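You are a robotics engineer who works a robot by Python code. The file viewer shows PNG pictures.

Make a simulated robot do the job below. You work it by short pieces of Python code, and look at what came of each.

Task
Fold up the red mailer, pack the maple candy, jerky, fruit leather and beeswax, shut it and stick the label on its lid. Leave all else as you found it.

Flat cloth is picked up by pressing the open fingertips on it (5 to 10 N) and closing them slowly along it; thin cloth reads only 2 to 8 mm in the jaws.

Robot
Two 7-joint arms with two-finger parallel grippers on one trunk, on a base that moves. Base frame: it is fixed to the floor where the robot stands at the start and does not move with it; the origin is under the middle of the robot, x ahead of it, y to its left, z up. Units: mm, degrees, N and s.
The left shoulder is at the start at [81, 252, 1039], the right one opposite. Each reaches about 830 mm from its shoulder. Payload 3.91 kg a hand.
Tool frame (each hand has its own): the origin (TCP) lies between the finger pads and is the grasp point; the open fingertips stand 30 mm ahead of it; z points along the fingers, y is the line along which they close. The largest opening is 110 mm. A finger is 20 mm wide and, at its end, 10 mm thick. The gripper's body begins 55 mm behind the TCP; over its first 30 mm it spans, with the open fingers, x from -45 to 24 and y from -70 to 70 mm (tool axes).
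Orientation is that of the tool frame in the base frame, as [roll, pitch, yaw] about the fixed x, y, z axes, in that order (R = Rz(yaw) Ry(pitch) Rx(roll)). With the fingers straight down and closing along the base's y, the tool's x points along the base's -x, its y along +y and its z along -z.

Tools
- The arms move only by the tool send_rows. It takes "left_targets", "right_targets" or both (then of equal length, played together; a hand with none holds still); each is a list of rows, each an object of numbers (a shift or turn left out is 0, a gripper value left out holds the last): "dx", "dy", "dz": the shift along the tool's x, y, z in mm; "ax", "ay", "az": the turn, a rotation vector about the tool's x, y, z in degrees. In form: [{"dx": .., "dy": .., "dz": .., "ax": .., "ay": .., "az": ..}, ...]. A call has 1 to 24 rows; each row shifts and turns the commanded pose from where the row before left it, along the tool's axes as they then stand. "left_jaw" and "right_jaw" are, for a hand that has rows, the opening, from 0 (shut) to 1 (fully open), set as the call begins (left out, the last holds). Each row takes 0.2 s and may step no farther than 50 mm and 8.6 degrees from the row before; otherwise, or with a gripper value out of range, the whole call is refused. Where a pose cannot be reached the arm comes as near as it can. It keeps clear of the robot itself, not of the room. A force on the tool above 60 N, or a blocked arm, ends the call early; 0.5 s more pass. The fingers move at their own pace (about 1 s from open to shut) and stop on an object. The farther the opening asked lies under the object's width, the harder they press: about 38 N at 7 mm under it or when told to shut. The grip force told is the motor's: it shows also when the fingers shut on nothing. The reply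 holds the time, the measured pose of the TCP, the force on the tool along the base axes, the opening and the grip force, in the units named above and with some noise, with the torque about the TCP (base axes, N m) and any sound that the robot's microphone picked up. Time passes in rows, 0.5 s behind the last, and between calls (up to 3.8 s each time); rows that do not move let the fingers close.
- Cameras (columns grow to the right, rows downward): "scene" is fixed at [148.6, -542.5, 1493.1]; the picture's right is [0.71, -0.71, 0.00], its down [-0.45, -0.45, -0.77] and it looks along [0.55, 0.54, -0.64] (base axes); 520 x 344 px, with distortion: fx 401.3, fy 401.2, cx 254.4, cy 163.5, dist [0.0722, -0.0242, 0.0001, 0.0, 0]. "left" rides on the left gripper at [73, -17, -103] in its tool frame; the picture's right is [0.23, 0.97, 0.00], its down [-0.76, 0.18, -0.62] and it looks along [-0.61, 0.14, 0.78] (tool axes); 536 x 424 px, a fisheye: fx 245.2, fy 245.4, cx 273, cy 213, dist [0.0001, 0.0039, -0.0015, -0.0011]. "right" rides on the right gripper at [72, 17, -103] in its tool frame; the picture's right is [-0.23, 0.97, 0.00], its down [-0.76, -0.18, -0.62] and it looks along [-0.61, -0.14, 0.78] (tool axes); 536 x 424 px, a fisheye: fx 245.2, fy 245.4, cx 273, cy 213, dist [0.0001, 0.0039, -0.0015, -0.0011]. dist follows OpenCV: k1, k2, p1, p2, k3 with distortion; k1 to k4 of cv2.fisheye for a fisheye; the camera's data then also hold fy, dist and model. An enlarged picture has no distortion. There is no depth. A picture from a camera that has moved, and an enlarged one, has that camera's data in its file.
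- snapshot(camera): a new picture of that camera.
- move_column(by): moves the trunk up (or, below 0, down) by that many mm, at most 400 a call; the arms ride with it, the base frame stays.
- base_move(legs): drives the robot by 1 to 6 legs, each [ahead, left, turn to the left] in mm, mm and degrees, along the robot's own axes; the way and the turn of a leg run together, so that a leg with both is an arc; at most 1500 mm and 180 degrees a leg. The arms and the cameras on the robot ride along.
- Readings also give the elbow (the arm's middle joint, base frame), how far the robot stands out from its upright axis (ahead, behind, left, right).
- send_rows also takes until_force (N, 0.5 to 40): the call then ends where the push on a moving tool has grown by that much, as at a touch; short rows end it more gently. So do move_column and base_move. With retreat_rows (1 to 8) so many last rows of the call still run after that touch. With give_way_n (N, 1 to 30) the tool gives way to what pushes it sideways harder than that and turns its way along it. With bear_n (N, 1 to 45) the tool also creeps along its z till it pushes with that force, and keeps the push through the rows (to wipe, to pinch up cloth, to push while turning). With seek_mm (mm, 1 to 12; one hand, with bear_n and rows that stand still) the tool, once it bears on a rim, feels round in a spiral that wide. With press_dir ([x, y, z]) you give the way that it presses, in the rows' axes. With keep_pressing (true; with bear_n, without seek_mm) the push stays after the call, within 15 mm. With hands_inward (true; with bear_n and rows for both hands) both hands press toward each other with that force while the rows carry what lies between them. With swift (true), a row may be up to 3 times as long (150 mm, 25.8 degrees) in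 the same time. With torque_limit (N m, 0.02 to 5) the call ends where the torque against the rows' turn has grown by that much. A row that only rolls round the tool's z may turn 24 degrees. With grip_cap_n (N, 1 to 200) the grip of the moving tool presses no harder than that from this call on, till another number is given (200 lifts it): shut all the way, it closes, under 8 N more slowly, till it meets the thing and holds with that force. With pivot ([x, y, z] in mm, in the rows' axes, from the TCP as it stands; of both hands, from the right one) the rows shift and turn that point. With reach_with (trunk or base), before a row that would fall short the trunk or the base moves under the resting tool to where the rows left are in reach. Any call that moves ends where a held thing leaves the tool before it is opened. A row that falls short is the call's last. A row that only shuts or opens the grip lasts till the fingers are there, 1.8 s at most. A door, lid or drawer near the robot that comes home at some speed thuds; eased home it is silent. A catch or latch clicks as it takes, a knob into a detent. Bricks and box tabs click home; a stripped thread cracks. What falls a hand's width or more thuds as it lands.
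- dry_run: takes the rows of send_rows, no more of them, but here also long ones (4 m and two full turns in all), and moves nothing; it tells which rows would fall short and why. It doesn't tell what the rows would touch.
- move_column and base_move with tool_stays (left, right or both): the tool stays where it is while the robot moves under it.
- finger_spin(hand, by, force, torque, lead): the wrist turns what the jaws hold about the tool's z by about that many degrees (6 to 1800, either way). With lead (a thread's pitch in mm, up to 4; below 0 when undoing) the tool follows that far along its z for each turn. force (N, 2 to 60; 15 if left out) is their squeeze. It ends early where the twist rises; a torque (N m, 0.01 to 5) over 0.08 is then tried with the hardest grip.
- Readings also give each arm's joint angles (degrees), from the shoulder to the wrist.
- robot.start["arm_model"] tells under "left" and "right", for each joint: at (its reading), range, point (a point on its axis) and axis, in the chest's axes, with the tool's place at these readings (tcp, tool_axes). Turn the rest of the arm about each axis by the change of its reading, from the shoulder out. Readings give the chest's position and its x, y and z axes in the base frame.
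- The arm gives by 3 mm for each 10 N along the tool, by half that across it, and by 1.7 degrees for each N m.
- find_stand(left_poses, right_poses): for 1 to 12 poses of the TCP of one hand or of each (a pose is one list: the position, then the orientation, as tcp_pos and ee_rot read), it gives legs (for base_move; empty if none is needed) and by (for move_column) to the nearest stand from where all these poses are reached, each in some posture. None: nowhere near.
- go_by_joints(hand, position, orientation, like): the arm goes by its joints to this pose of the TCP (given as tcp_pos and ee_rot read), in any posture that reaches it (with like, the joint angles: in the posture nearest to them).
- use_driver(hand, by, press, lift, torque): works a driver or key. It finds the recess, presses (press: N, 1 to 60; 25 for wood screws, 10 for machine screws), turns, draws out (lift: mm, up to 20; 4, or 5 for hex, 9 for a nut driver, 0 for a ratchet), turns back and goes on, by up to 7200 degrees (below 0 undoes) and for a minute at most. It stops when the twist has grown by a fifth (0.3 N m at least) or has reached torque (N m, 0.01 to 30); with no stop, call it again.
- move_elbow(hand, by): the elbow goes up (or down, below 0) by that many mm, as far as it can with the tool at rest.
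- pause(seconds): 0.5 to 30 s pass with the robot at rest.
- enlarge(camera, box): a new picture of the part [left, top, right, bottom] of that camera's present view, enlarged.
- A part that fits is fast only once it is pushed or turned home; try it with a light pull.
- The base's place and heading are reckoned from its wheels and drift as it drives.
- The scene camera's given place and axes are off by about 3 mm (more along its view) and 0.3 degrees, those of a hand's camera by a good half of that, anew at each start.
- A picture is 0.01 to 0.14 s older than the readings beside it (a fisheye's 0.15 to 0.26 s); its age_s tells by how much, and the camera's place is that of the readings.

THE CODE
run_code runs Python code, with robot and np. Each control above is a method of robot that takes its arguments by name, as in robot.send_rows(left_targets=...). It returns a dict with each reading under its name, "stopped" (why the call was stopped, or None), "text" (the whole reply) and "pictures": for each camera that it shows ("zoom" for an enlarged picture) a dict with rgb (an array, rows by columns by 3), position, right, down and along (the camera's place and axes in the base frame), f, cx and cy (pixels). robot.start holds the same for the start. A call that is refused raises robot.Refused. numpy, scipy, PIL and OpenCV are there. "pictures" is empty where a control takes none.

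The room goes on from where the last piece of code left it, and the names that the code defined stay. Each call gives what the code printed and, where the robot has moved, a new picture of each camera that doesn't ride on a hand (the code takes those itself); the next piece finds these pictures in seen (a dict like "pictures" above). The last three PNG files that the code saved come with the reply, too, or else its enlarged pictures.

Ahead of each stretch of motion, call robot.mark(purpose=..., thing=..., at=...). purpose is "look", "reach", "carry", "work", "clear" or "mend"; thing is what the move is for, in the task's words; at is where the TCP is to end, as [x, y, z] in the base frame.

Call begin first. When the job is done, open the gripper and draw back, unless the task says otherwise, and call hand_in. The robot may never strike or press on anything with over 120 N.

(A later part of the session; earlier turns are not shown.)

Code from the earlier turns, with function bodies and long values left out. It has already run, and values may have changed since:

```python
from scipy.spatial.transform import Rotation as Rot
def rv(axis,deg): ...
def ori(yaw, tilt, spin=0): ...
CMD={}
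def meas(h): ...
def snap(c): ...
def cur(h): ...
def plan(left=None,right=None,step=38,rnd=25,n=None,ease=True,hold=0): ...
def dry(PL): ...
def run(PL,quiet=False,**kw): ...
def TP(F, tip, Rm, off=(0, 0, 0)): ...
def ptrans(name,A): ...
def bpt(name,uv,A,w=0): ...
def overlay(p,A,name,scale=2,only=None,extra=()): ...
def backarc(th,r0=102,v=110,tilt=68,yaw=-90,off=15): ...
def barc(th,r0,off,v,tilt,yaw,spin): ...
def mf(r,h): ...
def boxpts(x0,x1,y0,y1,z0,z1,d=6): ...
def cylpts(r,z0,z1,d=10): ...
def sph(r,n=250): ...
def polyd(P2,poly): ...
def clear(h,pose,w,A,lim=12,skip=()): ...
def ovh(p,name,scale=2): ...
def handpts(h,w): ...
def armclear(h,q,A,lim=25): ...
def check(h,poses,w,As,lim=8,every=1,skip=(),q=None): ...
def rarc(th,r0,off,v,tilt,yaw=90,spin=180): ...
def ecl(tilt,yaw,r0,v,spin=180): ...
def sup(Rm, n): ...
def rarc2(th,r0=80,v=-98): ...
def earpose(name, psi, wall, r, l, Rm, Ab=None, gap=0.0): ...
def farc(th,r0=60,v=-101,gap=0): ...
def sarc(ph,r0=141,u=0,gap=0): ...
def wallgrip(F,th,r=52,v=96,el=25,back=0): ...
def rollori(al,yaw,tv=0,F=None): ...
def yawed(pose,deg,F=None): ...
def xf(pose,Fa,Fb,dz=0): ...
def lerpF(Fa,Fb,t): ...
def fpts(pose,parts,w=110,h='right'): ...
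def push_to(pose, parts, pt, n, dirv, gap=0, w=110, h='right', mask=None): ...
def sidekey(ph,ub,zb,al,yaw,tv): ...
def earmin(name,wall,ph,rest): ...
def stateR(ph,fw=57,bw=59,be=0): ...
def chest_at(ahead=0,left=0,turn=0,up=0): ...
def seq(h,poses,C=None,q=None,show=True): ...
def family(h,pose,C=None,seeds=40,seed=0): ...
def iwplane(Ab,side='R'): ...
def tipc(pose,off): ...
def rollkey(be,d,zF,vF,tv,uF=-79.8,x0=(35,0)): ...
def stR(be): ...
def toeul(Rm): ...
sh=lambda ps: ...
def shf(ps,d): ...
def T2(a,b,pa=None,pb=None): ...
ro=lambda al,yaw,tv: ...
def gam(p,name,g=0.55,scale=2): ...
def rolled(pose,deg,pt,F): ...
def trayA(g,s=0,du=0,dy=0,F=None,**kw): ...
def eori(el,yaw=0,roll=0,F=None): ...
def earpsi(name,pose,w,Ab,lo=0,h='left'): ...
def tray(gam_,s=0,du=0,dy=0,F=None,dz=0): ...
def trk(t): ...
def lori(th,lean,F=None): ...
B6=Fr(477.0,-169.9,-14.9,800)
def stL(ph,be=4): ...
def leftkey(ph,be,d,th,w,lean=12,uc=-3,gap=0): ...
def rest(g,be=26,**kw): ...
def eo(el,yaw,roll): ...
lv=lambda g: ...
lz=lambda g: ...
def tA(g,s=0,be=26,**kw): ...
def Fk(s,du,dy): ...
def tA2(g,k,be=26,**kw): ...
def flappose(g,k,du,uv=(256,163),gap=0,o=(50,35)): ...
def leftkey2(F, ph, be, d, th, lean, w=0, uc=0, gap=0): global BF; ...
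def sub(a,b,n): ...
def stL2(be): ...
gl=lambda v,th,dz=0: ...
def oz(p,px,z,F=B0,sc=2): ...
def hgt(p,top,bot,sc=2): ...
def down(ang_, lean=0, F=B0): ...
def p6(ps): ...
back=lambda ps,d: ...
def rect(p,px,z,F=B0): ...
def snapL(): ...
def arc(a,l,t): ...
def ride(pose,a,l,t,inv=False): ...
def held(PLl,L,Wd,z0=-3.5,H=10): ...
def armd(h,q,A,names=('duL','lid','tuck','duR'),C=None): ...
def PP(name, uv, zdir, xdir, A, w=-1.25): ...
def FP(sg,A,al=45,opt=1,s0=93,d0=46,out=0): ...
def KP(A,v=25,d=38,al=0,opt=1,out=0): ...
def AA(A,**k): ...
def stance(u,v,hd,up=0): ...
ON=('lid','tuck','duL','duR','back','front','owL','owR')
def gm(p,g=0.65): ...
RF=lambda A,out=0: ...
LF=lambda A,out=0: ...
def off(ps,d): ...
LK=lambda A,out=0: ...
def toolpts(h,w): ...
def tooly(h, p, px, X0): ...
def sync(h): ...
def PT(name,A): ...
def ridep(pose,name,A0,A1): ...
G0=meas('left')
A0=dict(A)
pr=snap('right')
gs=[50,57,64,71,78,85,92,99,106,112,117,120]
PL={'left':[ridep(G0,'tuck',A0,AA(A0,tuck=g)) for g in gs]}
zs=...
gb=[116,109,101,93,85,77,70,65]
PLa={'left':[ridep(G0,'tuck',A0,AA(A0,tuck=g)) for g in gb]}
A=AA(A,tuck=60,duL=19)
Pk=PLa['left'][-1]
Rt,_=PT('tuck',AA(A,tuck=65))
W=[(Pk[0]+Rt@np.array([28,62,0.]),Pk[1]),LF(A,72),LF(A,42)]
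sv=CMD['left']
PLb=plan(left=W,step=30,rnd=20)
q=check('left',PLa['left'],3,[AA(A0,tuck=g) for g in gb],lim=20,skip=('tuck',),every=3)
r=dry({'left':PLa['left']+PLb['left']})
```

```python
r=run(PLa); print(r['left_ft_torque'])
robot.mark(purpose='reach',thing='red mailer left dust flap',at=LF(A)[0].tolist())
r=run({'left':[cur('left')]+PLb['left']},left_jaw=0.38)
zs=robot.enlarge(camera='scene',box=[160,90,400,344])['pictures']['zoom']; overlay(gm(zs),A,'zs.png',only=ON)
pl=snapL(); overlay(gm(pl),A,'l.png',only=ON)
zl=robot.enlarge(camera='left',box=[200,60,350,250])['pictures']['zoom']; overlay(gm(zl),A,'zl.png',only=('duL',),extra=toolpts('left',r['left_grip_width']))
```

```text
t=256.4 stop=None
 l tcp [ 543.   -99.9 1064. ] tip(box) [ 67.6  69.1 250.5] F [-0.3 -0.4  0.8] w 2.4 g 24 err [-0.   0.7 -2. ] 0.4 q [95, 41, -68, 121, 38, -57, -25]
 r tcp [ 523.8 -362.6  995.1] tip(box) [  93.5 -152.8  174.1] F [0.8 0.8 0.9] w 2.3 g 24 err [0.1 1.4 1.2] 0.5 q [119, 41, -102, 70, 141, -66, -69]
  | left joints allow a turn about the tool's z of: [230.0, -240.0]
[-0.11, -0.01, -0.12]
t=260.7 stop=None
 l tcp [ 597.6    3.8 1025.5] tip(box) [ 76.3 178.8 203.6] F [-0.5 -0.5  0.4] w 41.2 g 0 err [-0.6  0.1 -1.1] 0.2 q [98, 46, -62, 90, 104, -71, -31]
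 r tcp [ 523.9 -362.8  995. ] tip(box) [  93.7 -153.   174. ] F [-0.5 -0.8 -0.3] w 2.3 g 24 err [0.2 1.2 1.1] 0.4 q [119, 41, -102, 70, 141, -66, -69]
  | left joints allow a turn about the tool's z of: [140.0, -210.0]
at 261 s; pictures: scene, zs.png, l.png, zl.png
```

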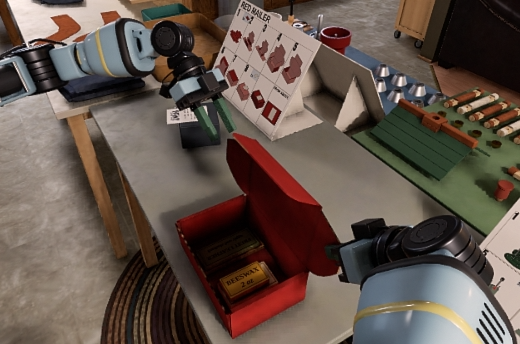

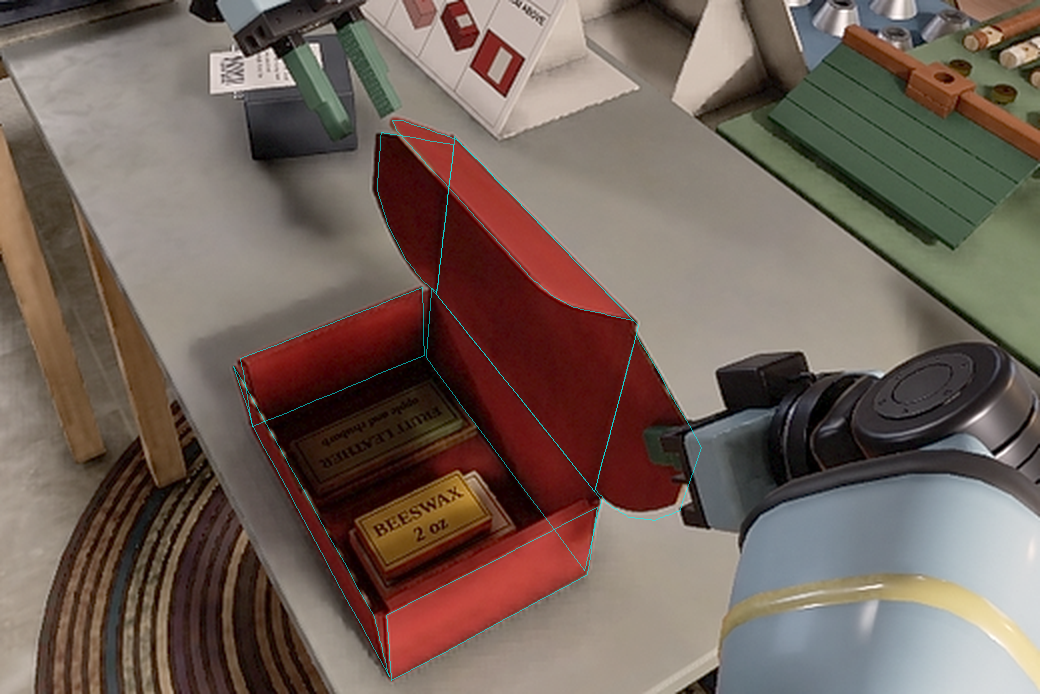

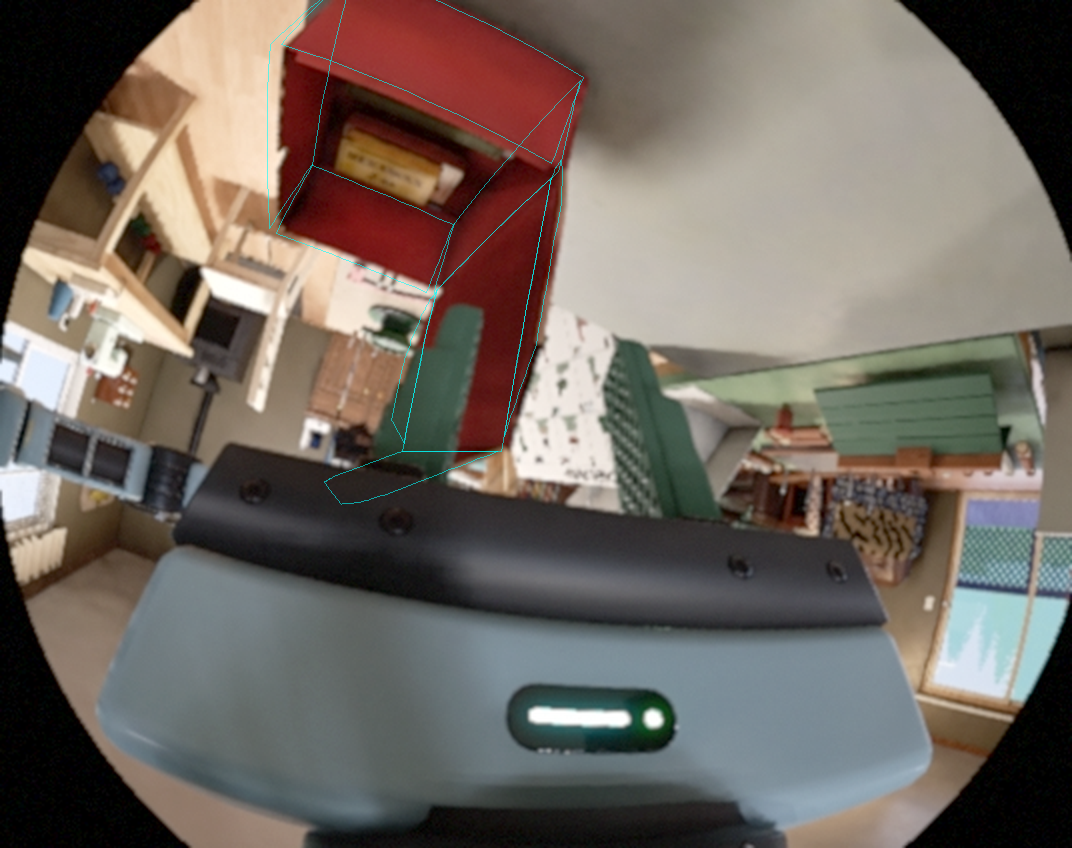

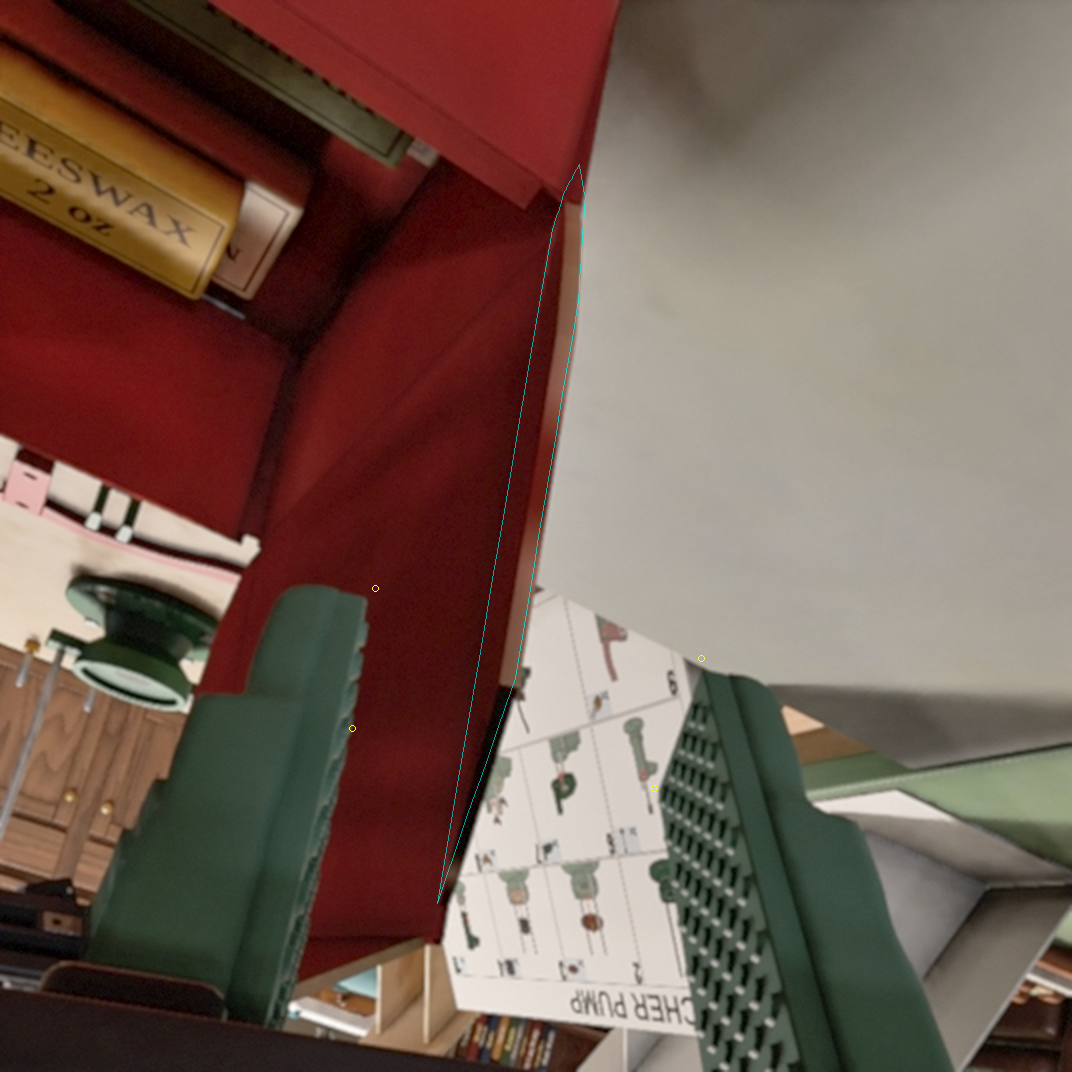

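```python
A=AA(A,duL=20.3)
CMD['left']=None
r=run(plan(left=[LF(A,25),LF(A)],step=18,rnd=5),left_jaw=0.14,quiet=True)
print(((meas('left')[0]-LF(A)[0])@LF(A)[1]).round(1))
r=run({'left':[cur('left')]*2},left_jaw=0,grip_cap_n=26)
CMD['left']=None; CMD['right']=None
GL0=meas('left'); GR0=meas('right'); A0=dict(A)
def both(As): return {'left':[ridep(GL0,'duL',A0,a) for a in As],'right':[ridep(GR0,'duR',A0,a) for a in As]}
w=np.r_[.5,np.ones(12),.5]; f=np.cumsum(w)/w.sum()
As=[AA(A0,duL=20.3+(100-20.3)*x,duR=2+(100-2)*x,lid=-1.7-1.0*min(1,2*x)) for x in f]
PL=both(As)
check('left',PL['left'],3,As,lim=16,skip=('duL',),every=3); check('right',PL['right'],3,As,lim=16,skip=('duR',),every=3); r=dry(PL)
```

```text
[-0.8  0.5 -0.1]
t=262.9 stop=None
 l tcp [595.9 -25.1 996.8] tip(box) [ 82.7 150.7 174.8] F [-0.1  0.1  0.3] w 2.4 g 23 err [0.5 0.  0.6] 0.5 q [96, 43, -65, 89, 100, -66, -28]
 r tcp [ 524.  -362.7  995.1] tip(box) [  93.7 -152.9  174. ] F [-0.6  0.7  0.2] w 2.3 g 24 err [0.3 1.3 1.2] 0.3 q [119, 41, -102, 70, 141, -66, -69]
  | left_mean force: [0.26, -0.19, 0.21]
  | right_mean force: [0.13, -0.04, 0.11]
  | left joints allow a turn about the tool's z of: [140.0, -200.0]
l 0 [ 81. 150. 175.] q [95, 44, -64, 93, 97, -65, -23]  
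l 3 [ 69. 143. 177.] q [96, 46, -66, 106, 78, -62, 10]  
l 6 [ 60. 132. 178.] q [98, 43, -70, 114, 60, -70, 41]  
l 9 [ 54. 118. 179.] q [105, 36, -79, 116, 51, -82, 68]  
l 12 [ 52. 103. 179.] q [115, 26, -91, 111, 53, -91, 91]  
l 13 [ 53. 101. 179.] q [118, 24, -94, 110, 54, -92, 95]  
r 0 [  91. -153.  174.] q [113, 44, -91, 75, 130, -66, -59]  
r 3 [  75. -148.  176.] q [105, 52, -79, 97, 103, -55, -19]  
r 6 [  62. -137.  178.] q [102, 52, -76, 112, 73, -59, 25]  
r 9 [  54. -122.  179.] q [104, 44, -78, 118, 54, -76, 60]  
r 12 [  52. -104.  179.] q [113, 32, -89, 115, 51, -91, 88]  
r 13 [  52. -101.  179.] q [117, 30, -92, 113, 53, -92, 93]  
dry 14 rows: every row is in reach
at 263 s; pictures: scene
```

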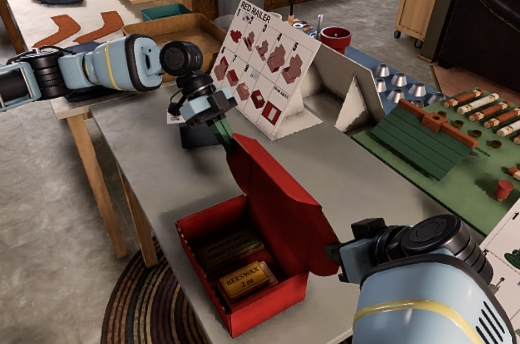

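```python
As=[AA(A0,duL=20.3+(97.5-20.3)*x,duR=2+(97.5-2)*x,lid=-1.7-1.0*min(1,2*x)) for x in f]
robot.mark(purpose='work',thing='red mailer dust flaps',at=both(As)['left'][-1][0].tolist())
r=run(both(As[:7])); print(r['left_ft_torque'],r['right_ft_torque'])
Ac=As[6]
if max(np.linalg.norm(r['left_contact_force']),np.linalg.norm(r['right_contact_force']))<9 and not r['stopped']:
    r=run(both(As[7:])); print(r['left_ft_torque'],r['right_ft_torque']); Ac=As[-1]
zs=robot.enlarge(camera='scene',box=[160,90,400,344])['pictures']['zoom']; overlay(gm(zs),Ac,'zs.png',only=ON)
pl=snapL(); overlay(gm(pl),Ac,'l.png',only=ON)
pr=snap('right'); overlay(gm(pr),Ac,'r.png',only=ON)
```

```text
t=264.8 stop=None
 l tcp [ 556.6  -43.8 1001.6] tip(box) [ 59.7 131.2 178.3] F [ 0.1 -2.6 -0.3] w 2.2 g 24 err [-0.5 -0.9  0.2] 0.7 q [100, 44, -72, 114, 62, -67, 39]
 r tcp [ 484.9 -328.6  999.3] tip(box) [  62.  -137.7  176.3] F [0.8 2.1 1.4] w 2.3 g 24 err [-0.8  0.1 -1.7] 0.3 q [143, 46, -128, 111, 89, -30, 28]
  | left joints allow a turn about the tool's z of: [220.0, -190.0]
  | right joints allow a turn about the tool's z of: [140.0, -200.0]
[-0.19, -0.18, -0.22] [0.04, 0.01, 0.19]
t=266.6 stop=None
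 l tcp [ 534.2  -84.3 1003. ] tip(box) [ 51.6  99.9 179.4] F [-1.6 -3.4 -1.1] w 2.2 g 24 err [-1.7 -2.4  0.3] 1.0 q [104, 25, -78, 111, 44, -100, 84]
 r tcp [ 483.4 -274.5 1001.5] tip(box) [  51.4 -102.4  177.9] F [ 0.4  4.3 -1.8] w 2.2 g 24 err [-0.7  0.9 -1.5] 0.4 q [140, 26, -119, 114, 63, -71, 103]
  | left joints allow a turn about the tool's z of: [280.0, -110.0]
  | right joints allow a turn about the tool's z of: [110.0, -290.0]
[-0.12, 0.0, -0.41] [0.26, 0.09, 0.3]
at 267 s; pictures: scene, zs.png, l.png, r.png
```

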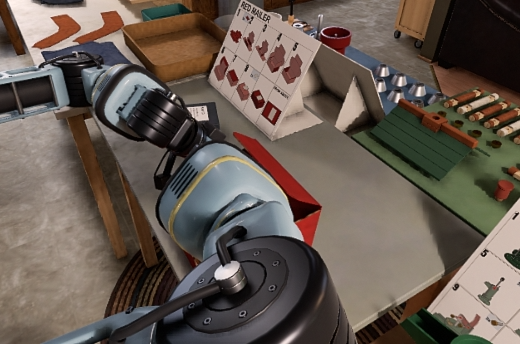

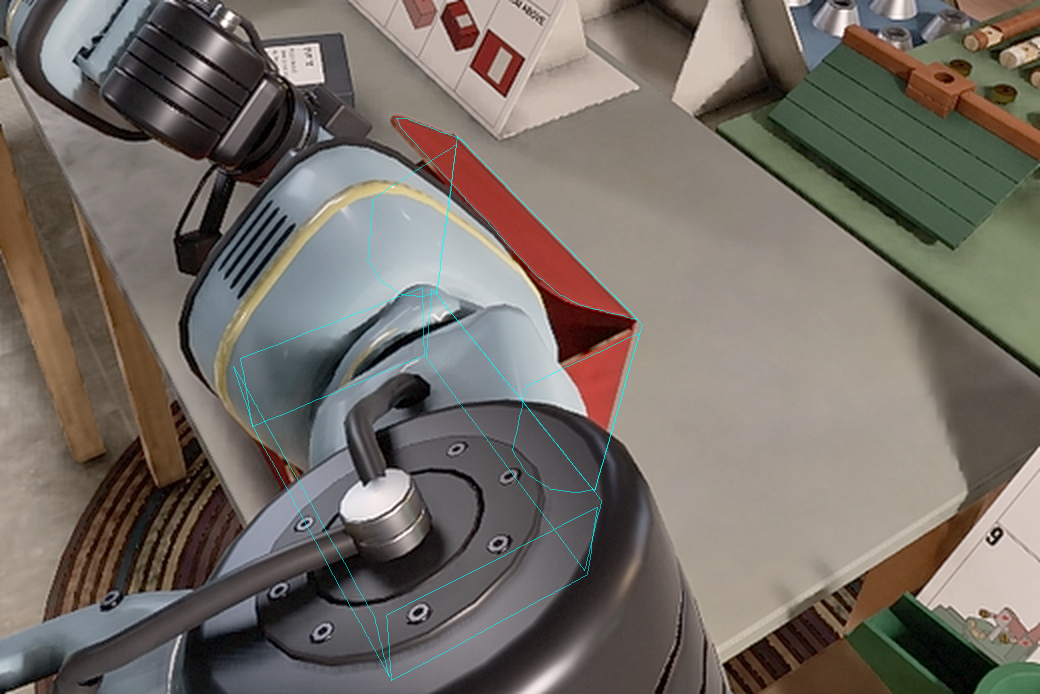

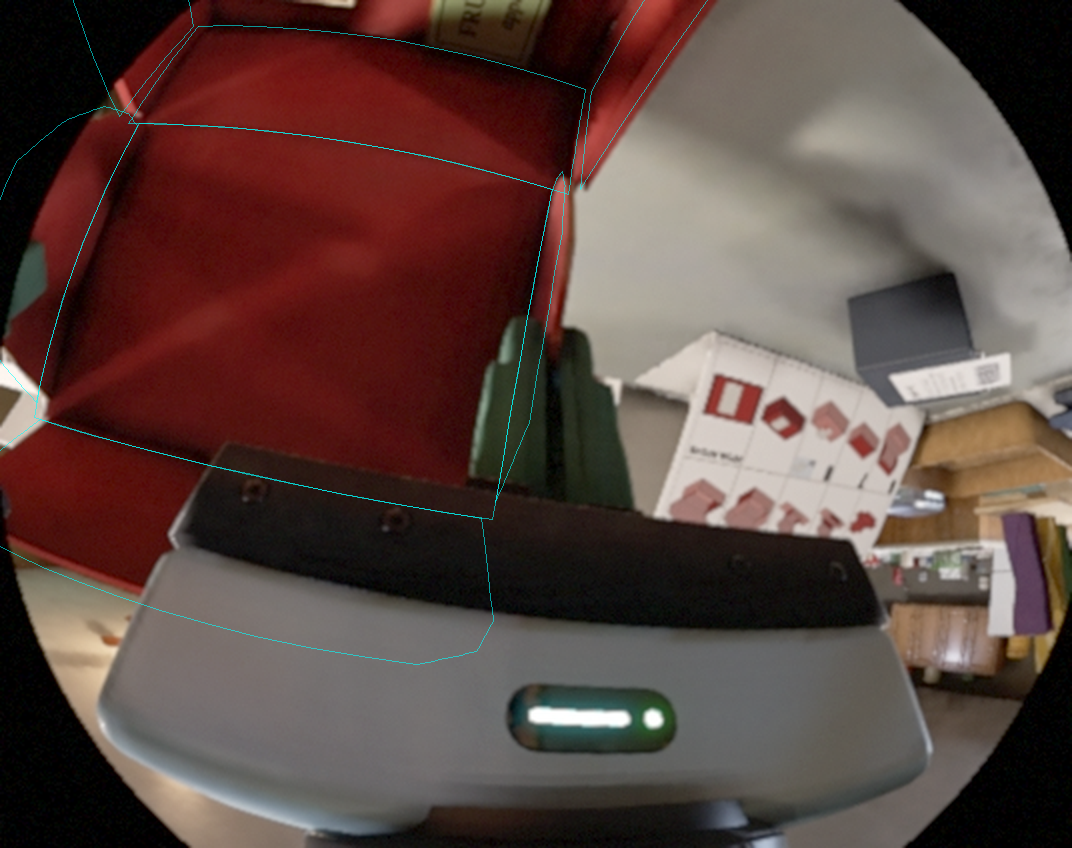

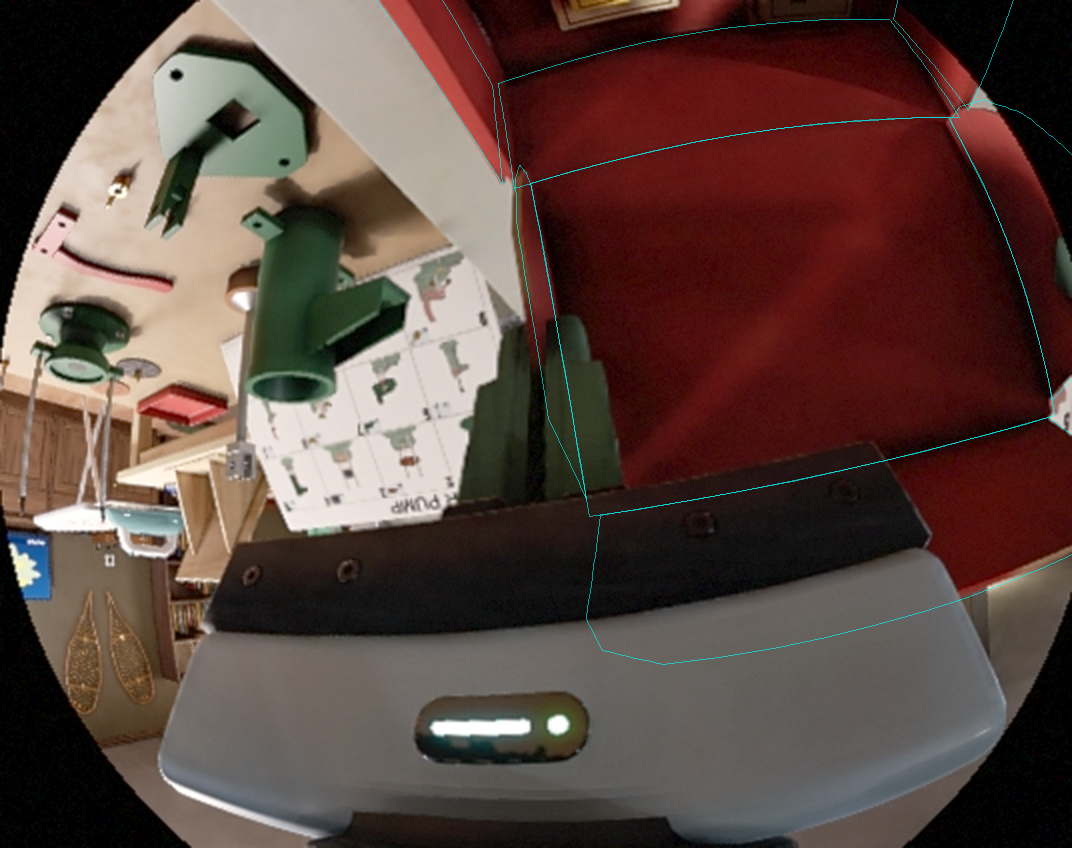

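```python
A=As[-1]
def lidA(phi,b=None):
    bk=np.interp(phi,[44,97.3],[87,85.4]); b=b or np.interp(phi,[44,65,97.3],[94,97.5,97.5])
    return AA(A0,back=bk,lid=180-bk-phi,duL=b,duR=b)
phs=[94,89,83,77,72,67,63,57,51,46,44]
As2=[lidA(x) for x in phs]; PL=both(As2)
check('left',PL['left'],3,As2,lim=16,skip=('duL',),every=3); check('right',PL['right'],3,As2,lim=16,skip=('duR',),every=3); r=dry(PL)
if 'every row' in r['text']:
    robot.mark(purpose='work',thing='red mailer lid',at=PL['left'][-1][0].tolist())
    r=run(both(As2[:7])); print(r['left_ft_torque'],r['right_ft_torque']); Ac=As2[6]
    pl=snapL(); overlay(gm(pl),Ac,'l.png',only=ON)
    pr=snap('right'); overlay(gm(pr),Ac,'r.png',only=ON)
```

```text
l 0 [ 47. 103. 177.] q [109, 26, -86, 114, 45, -97, 91]  
l 3 [ 19. 103. 161.] q [111, 26, -100, 125, 24, -100, 108]  
l 6 [  1. 104. 143.] q [92, 26, -97, 128, -7, -107, 100]  
l 9 [-14. 106. 116.] q [57, 28, -79, 122, -51, -88, 84]  
l 10 [-15. 106. 112.] q [51, 27, -73, 121, -57, -82, 83]  fin+-spL 15
r 0 [  46. -103.  177.] q [132, 29, -110, 117, 55, -79, 103]  
r 3 [  19. -103.  162.] q [115, 31, -106, 129, 25, -97, 111]  
r 6 [   0. -103.  144.] q [93, 32, -98, 131, -8, -106, 101]  
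r 9 [ -15. -105.  117.] q [57, 34, -79, 125, -51, -88, 86]  
r 10 [ -17. -105.  114.] q [51, 32, -73, 124, -56, -82, 85]  
dry 11 rows: every row is in reach
t=268.5 stop=None
 l tcp [477.  -66.3 952.6] tip(box) [  1.7 102.4 143.2] F [-0.1 -5.3 -0.2] w 2.2 g 24 err [ 0.2 -1.1  0.3] 0.8 q [96, 26, -101, 128, -5, -106, 104]
 r tcp [ 425.1 -258.2  953.9] tip(box) [   0.9 -101.5  144.6] F [1.3 3.9 0.9] w 2.2 g 24 err [0.8 1.2 0.5] 0.5 q [127, 16, -133, 131, 16, -102, 139]
  | left joints allow a turn about the tool's z of: [330.0, -140.0]
  | right joints allow a turn about the tool's z of: [140.0, -330.0]
[0.11, -0.1, -0.36] [-0.09, 0.12, 0.32]
at 268 s; pictures: scene, l.png, r.png
```

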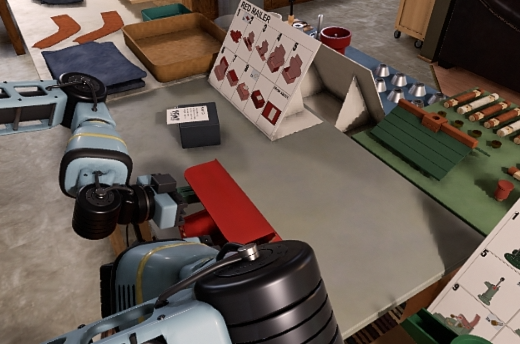

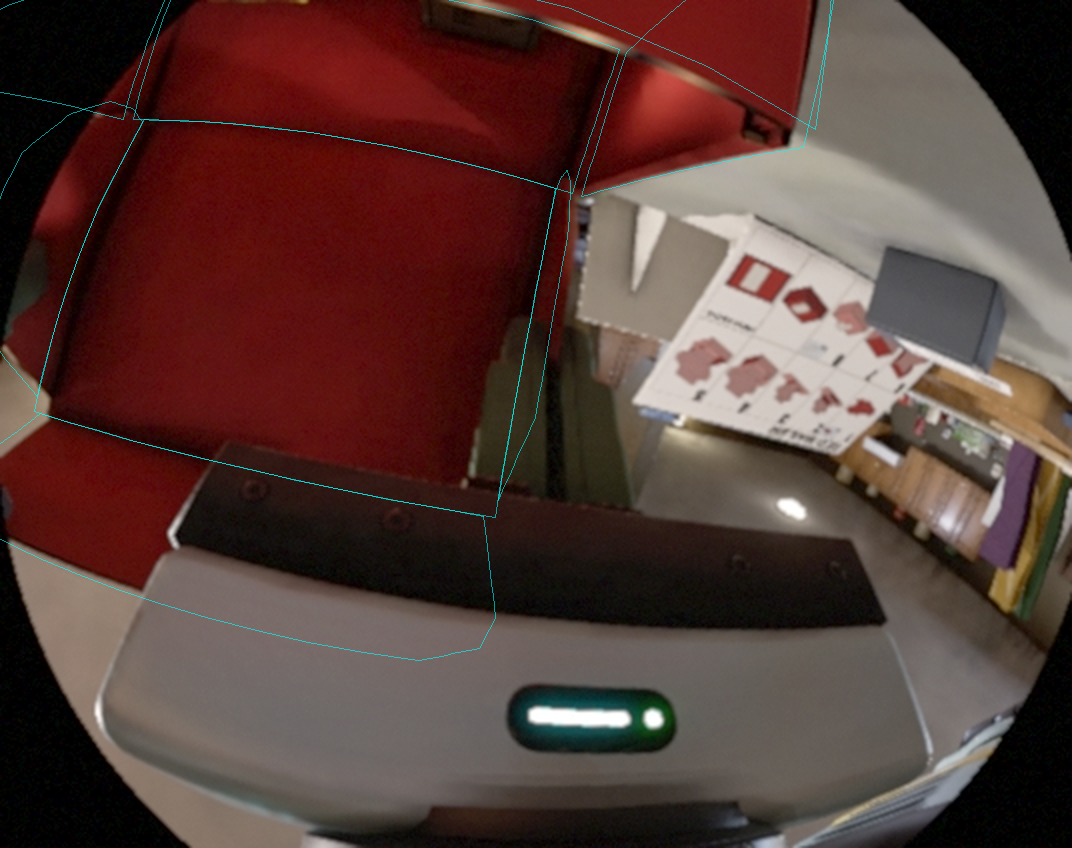

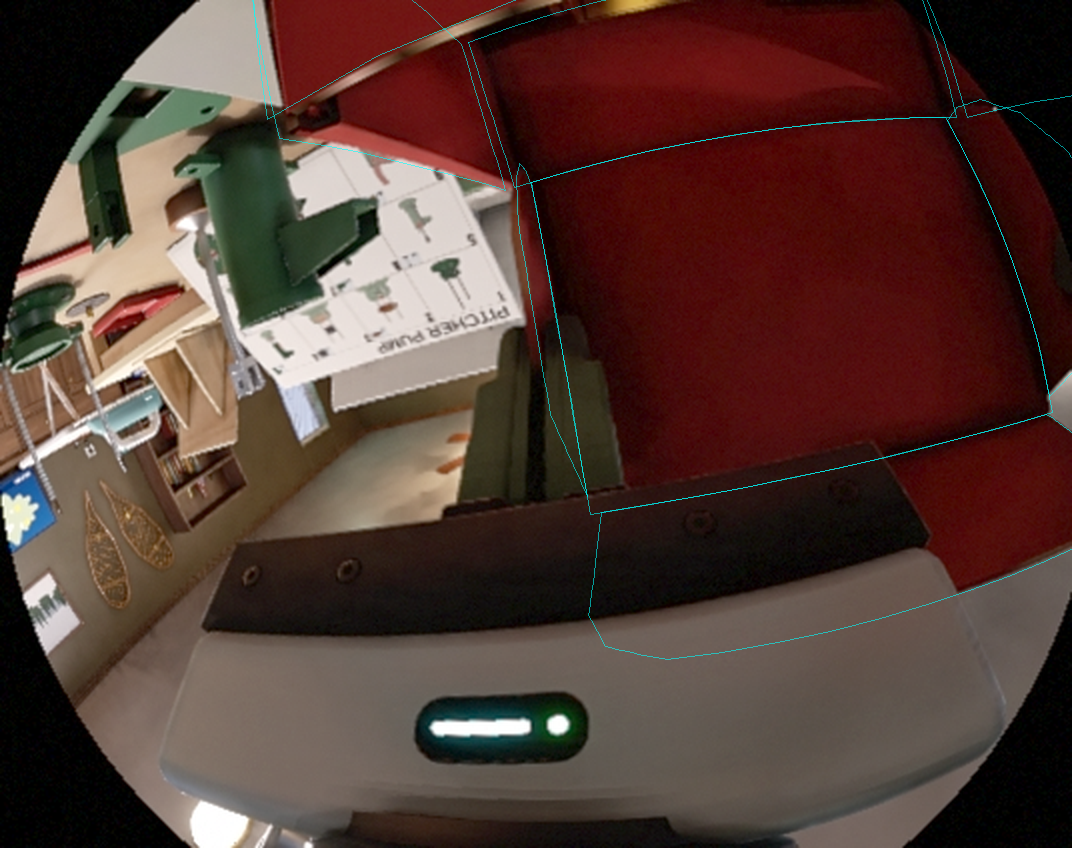

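```python
zl=robot.enlarge(camera='left',box=[255,55,325,125])['pictures']['zoom']; gam(zl,'zl.png',0.55,1.5)
zr=robot.enlarge(camera='right',box=[220,55,290,125])['pictures']['zoom']; gam(zr,'zr.png',0.55,1.5)
r=dry(both(As2[7:]))
check('right',both(As2[7:])['right'],3,As2[7:],lim=16,skip=('duR',))
```

```text
dry 4 rows: every row is in reach
r 0 [  -6. -104.  135.] q [110, 24, -123, 130, -5, -110, 123]  
r 1 [ -12. -104.  126.] q [91, 31, -110, 127, -27, -107, 107]  
r 2 [ -15. -105.  117.] q [75, 34, -98, 125, -43, -99, 97]  
r 3 [ -17. -105.  114.] q [63, 34, -87, 123, -51, -91, 92]
at 268 s; pictures: scene, zl.png, zr.png
```

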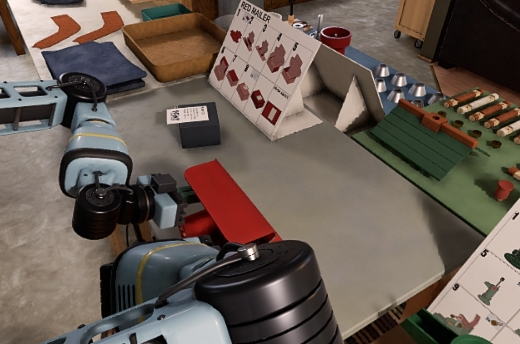

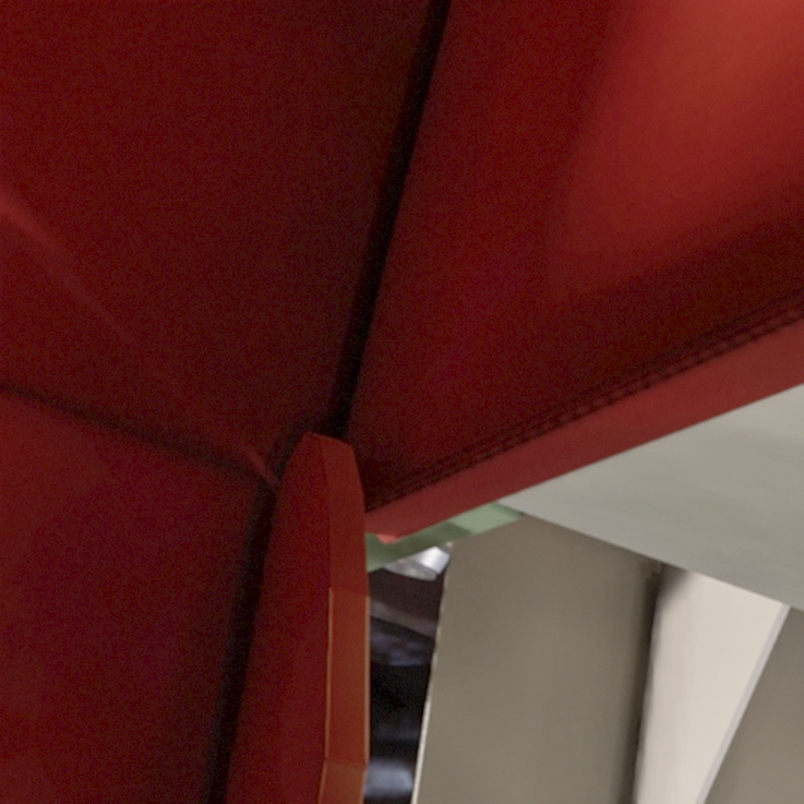

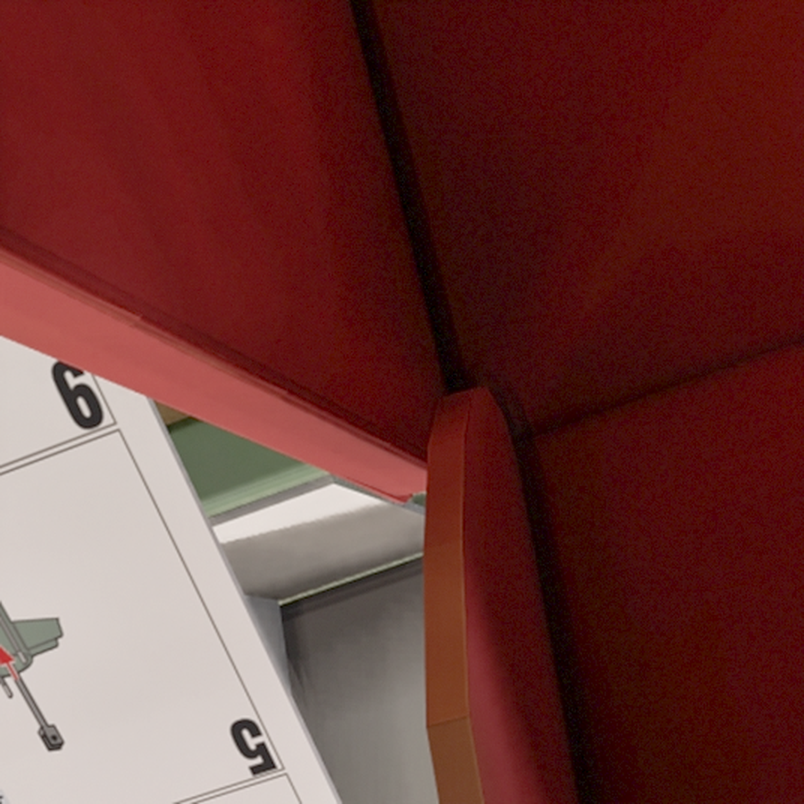

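```python
r=run(both(As2[7:])); print(r['left_ft_torque'],r['right_ft_torque']); A=As2[-1]
pl=snapL(); overlay(gm(pl),A,'l.png',only=ON)
pr=snap('right'); overlay(gm(pr),A,'r.png',only=ON)
zs=robot.enlarge(camera='scene',box=[130,130,340,344])['pictures']['zoom']; overlay(gm(zs),A,'zs.png',only=ON)
print(r['left_elbow'],r['right_elbow'])
```

```text
t=269.8 stop=None
 l tcp [459.9 -56.7 911.9] tip(box) [-15.7 106.1 112.3] F [-0.2 -3.1 -0.9] w 2.2 g 24 err [-0.2  0.1  0.1] 0.7 q [86, 26, -112, 121, -38, -107, 106]
 r tcp [ 406.  -256.7  913.1] tip(box) [ -16.3 -103.8  113.7] F [0.9 4.6 0.6] w 2.2 g 24 err [ 0.7  1.2 -0.1] 0.4 q [98, 26, -124, 124, -30, -113, 117]
  | left joints allow a turn about the tool's z of: [290.0, -110.0]
  | right joints allow a turn about the tool's z of: [110.0, -290.0]
[0.22, -0.01, -0.18] [-0.2, 0.14, 0.22]
[399.7, 249.4, 997.2] [231.6, -474.7, 1044.0]
at 270 s; pictures: scene, l.png, r.png, zs.png
```

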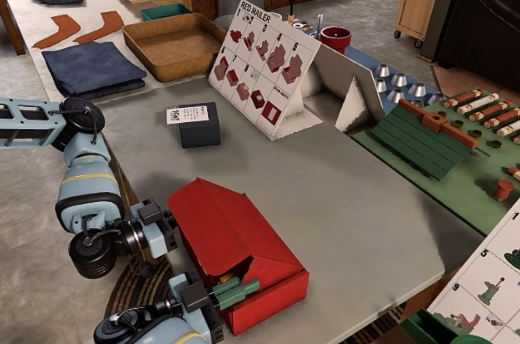

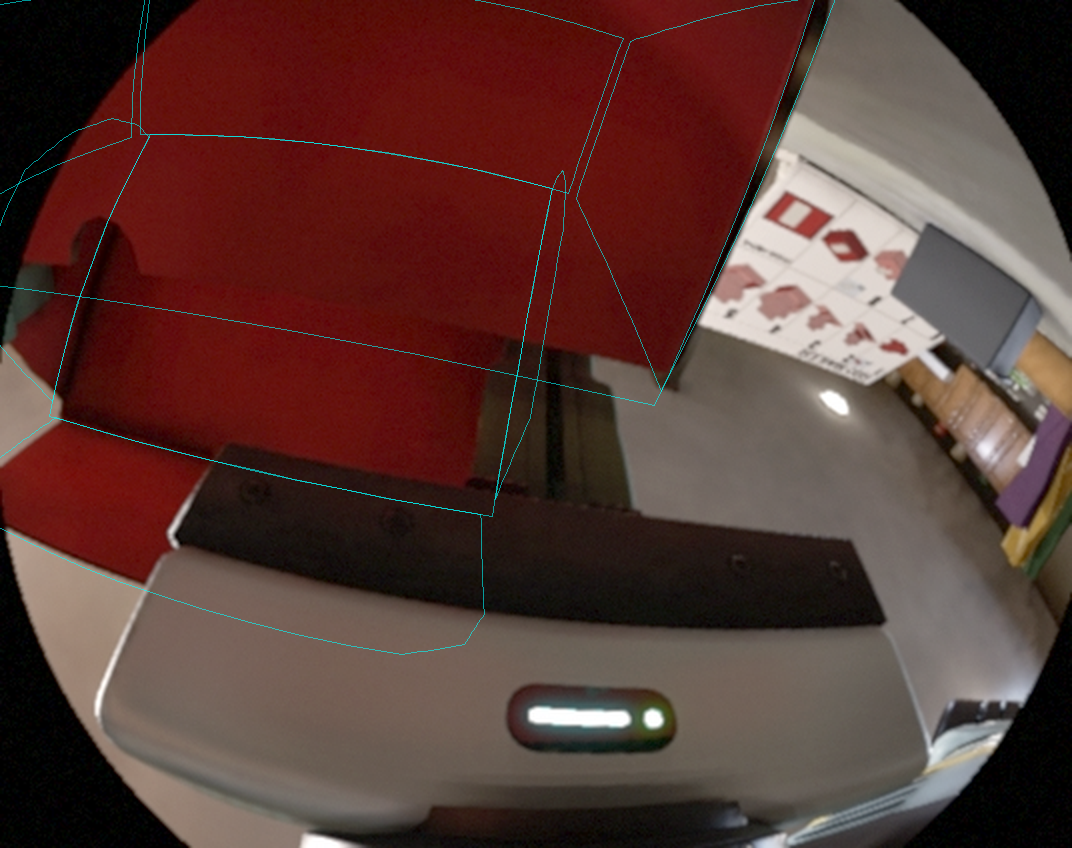

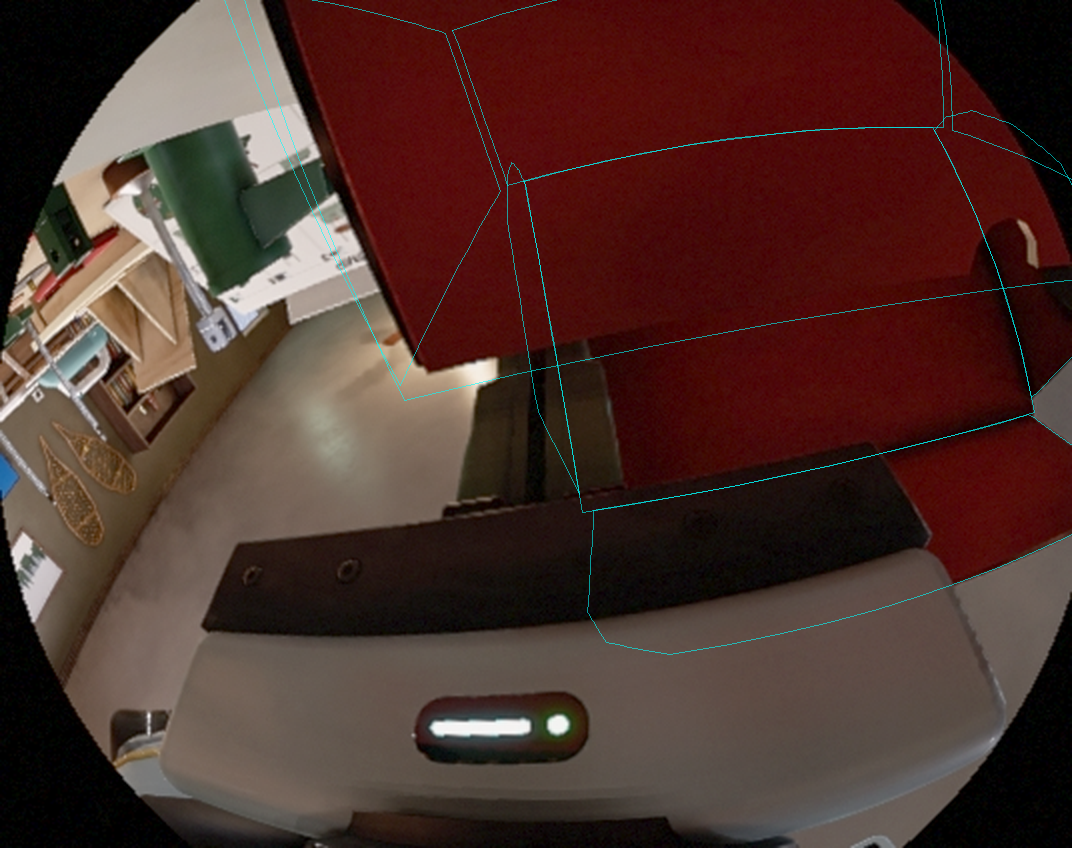

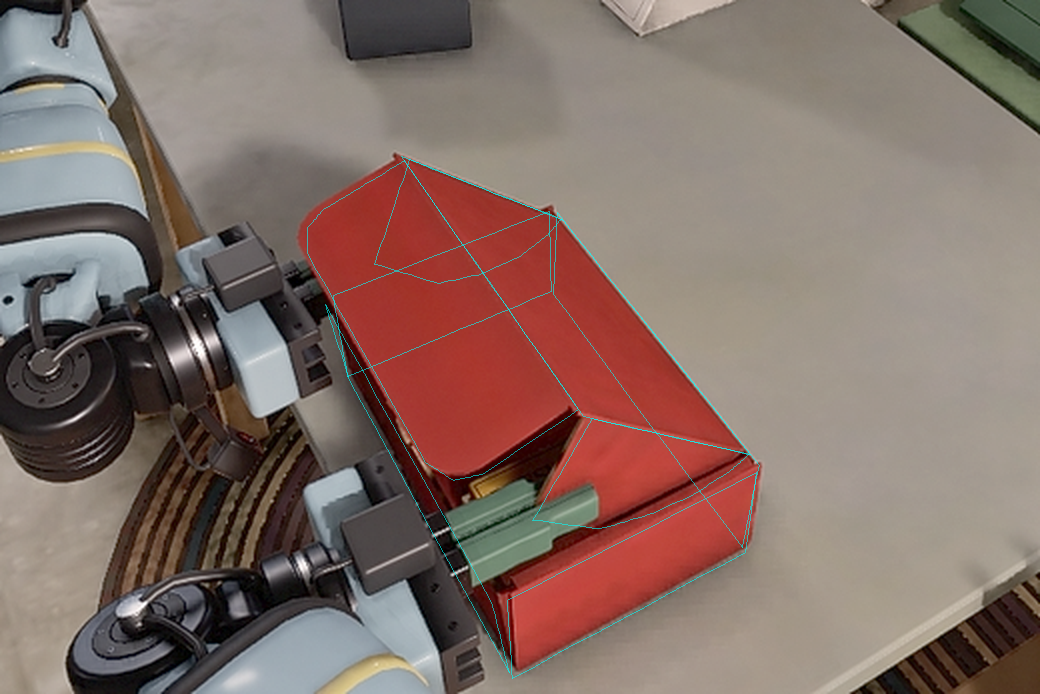

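```python
from scipy.spatial import cKDTree
def LA(phi,g,bk=87): return AA(A,back=bk,lid=180-bk-phi,tuck=g,duL=90,duR=90)
def touch(h,name,uv,Rm,Ax,gap=0,w=0):
    # closed fingertips so that their nearest point touches the panel's outer face at uv
    Rp,tp=PT(name,Ax); nrm=-Rp[:,2]; X=bpt(name,uv,Ax,-2.5)+gap*nrm
    P=np.array([[a,b,30.] for a in(-9.5,9.5) for b in(-8-w/2,8+w/2)])@Rm.T; d=P@nrm; wt=np.exp(-(d-d.min())/2.0); c=(wt@P)/wt.sum()
    c=c+(d.min()-c@nrm)*nrm
    return (X-c,Rm)
def hh(pl,pr,wl=0,wr=0):
    a=np.vstack(list(handpts('left',wl).values()))@pl[1].T+pl[0]; b=np.vstack(list(handpts('right',wr).values()))@pr[1].T+pr[0]
    return cKDTree(a).query(b)[0].min()
RR=B6.R@rv([1,0,0],22)@rv([0,1,0],-8)@ori(0,0,0)      # right: fingers down, body leaning right and a little toward the robot
RL=B6.R@ori(-28,45,0)
print(B6.R.T@RR[:,2],B6.R.T@RL[:,2])
Ah=LA(44,59)
TR=touch('right','lid',(155+118,-20),RR,Ah,gap=1)
gr=meas('right')
def mid(Ra,Rb_,f): return Rot.from_rotvec(f*Rot.from_matrix(Rb_@Ra.T).as_rotvec()).as_matrix()@Ra
WR=[back(gr,35),TP(B6,[-68,-135,128],mid(gr[1],RR,.15)),TP(B6,[-50,-150,200],mid(gr[1],RR,.5)),TP(B6,[-10,-70,218],mid(gr[1],RR,.85)),off(TR,[4,0,25]),TR]
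CMD['right']=None; CMD['left']=None
PLr=plan(right=WR,step=32,rnd=22); print(len(PLr['right']))
qr=check('right',PLr['right'],16,Ah,lim=14); dry(PLr)
print([int(hh(meas('left'),x,2,16)) for x in PLr['right']])
```

```text
[ 0.1391731   0.37096095 -0.91816057] [ 0.62433823 -0.33196653 -0.70710678]
17
r 0 [ -35. -103.  113.] q [78, 33, -105, 125, -46, -104, 100]  tip+-duR 12; tip--duR 0; fin--duR 5
r 1 [ -54. -110.  116.] q [63, 36, -91, 131, -51, -96, 91]  tip+-duR 6; tip--duR 8
r 2 [ -63. -125.  123.] q [55, 40, -80, 137, -46, -90, 84]  tip+-duR 12
r 3 [ -66. -135.  133.] q [50, 42, -70, 143, -37, -88, 78]  
r 4 [ -62. -139.  148.] q [47, 39, -60, 144, -27, -87, 71] ERR 11 
r 5 [ -58. -142.  162.] q [46, 33, -49, 144, -14, -90, 62] ERR 22 
r 6 [ -55. -145.  177.] q [50, 29, -39, 144, 2, -98, 55] ERR 25 
r 7 [ -52. -148.  192.] q [57, 31, -35, 144, 18, -104, 58] ERR 18 
r 8 [ -46. -142.  201.] q [67, 38, -40, 144, 31, -103, 68] ERR 4 
r 9 [ -37. -126.  205.] q [79, 41, -48, 140, 43, -99, 76]  
r 10 [ -29. -109.  208.] q [89, 42, -56, 134, 53, -94, 80]  
r 11 [-21. -93. 212.] q [97, 41, -62, 128, 62, -89, 81]  
r 12 [-13. -76. 216.] q [103, 39, -67, 121, 71, -85, 80]  
r 13 [ -3. -55. 211.] q [107, 36, -71, 113, 78, -82, 78]  
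r 14 [  8. -29. 200.] q [108, 31, -74, 105, 83, -80, 74]  
r 15 [ 12. -15. 181.] q [108, 29, -77, 101, 85, -78, 72]  tip--lid 8
r 16 [ 10. -15. 169.] q [108, 29, -79, 101, 85, -76, 73]  tip+-lid 5; tip--lid 0; fin--lid 8
dry 17 rows: right hand would fall short: row 5, 6, 7, 8, 9 (row 5: joint 4 at its end (1 is at the shoulder); short by 14.0 mm and 5.0 degrees; another posture of the arm reaches the last pose; with reach_with the robot looks for a place from which the rows are in reach)
[74, 86, 107, 121, 129, 141, 156, 173, 182, 174, 165, 157, 151, 141, 130, 113, 107]
at 270 s; pictures: scene
```

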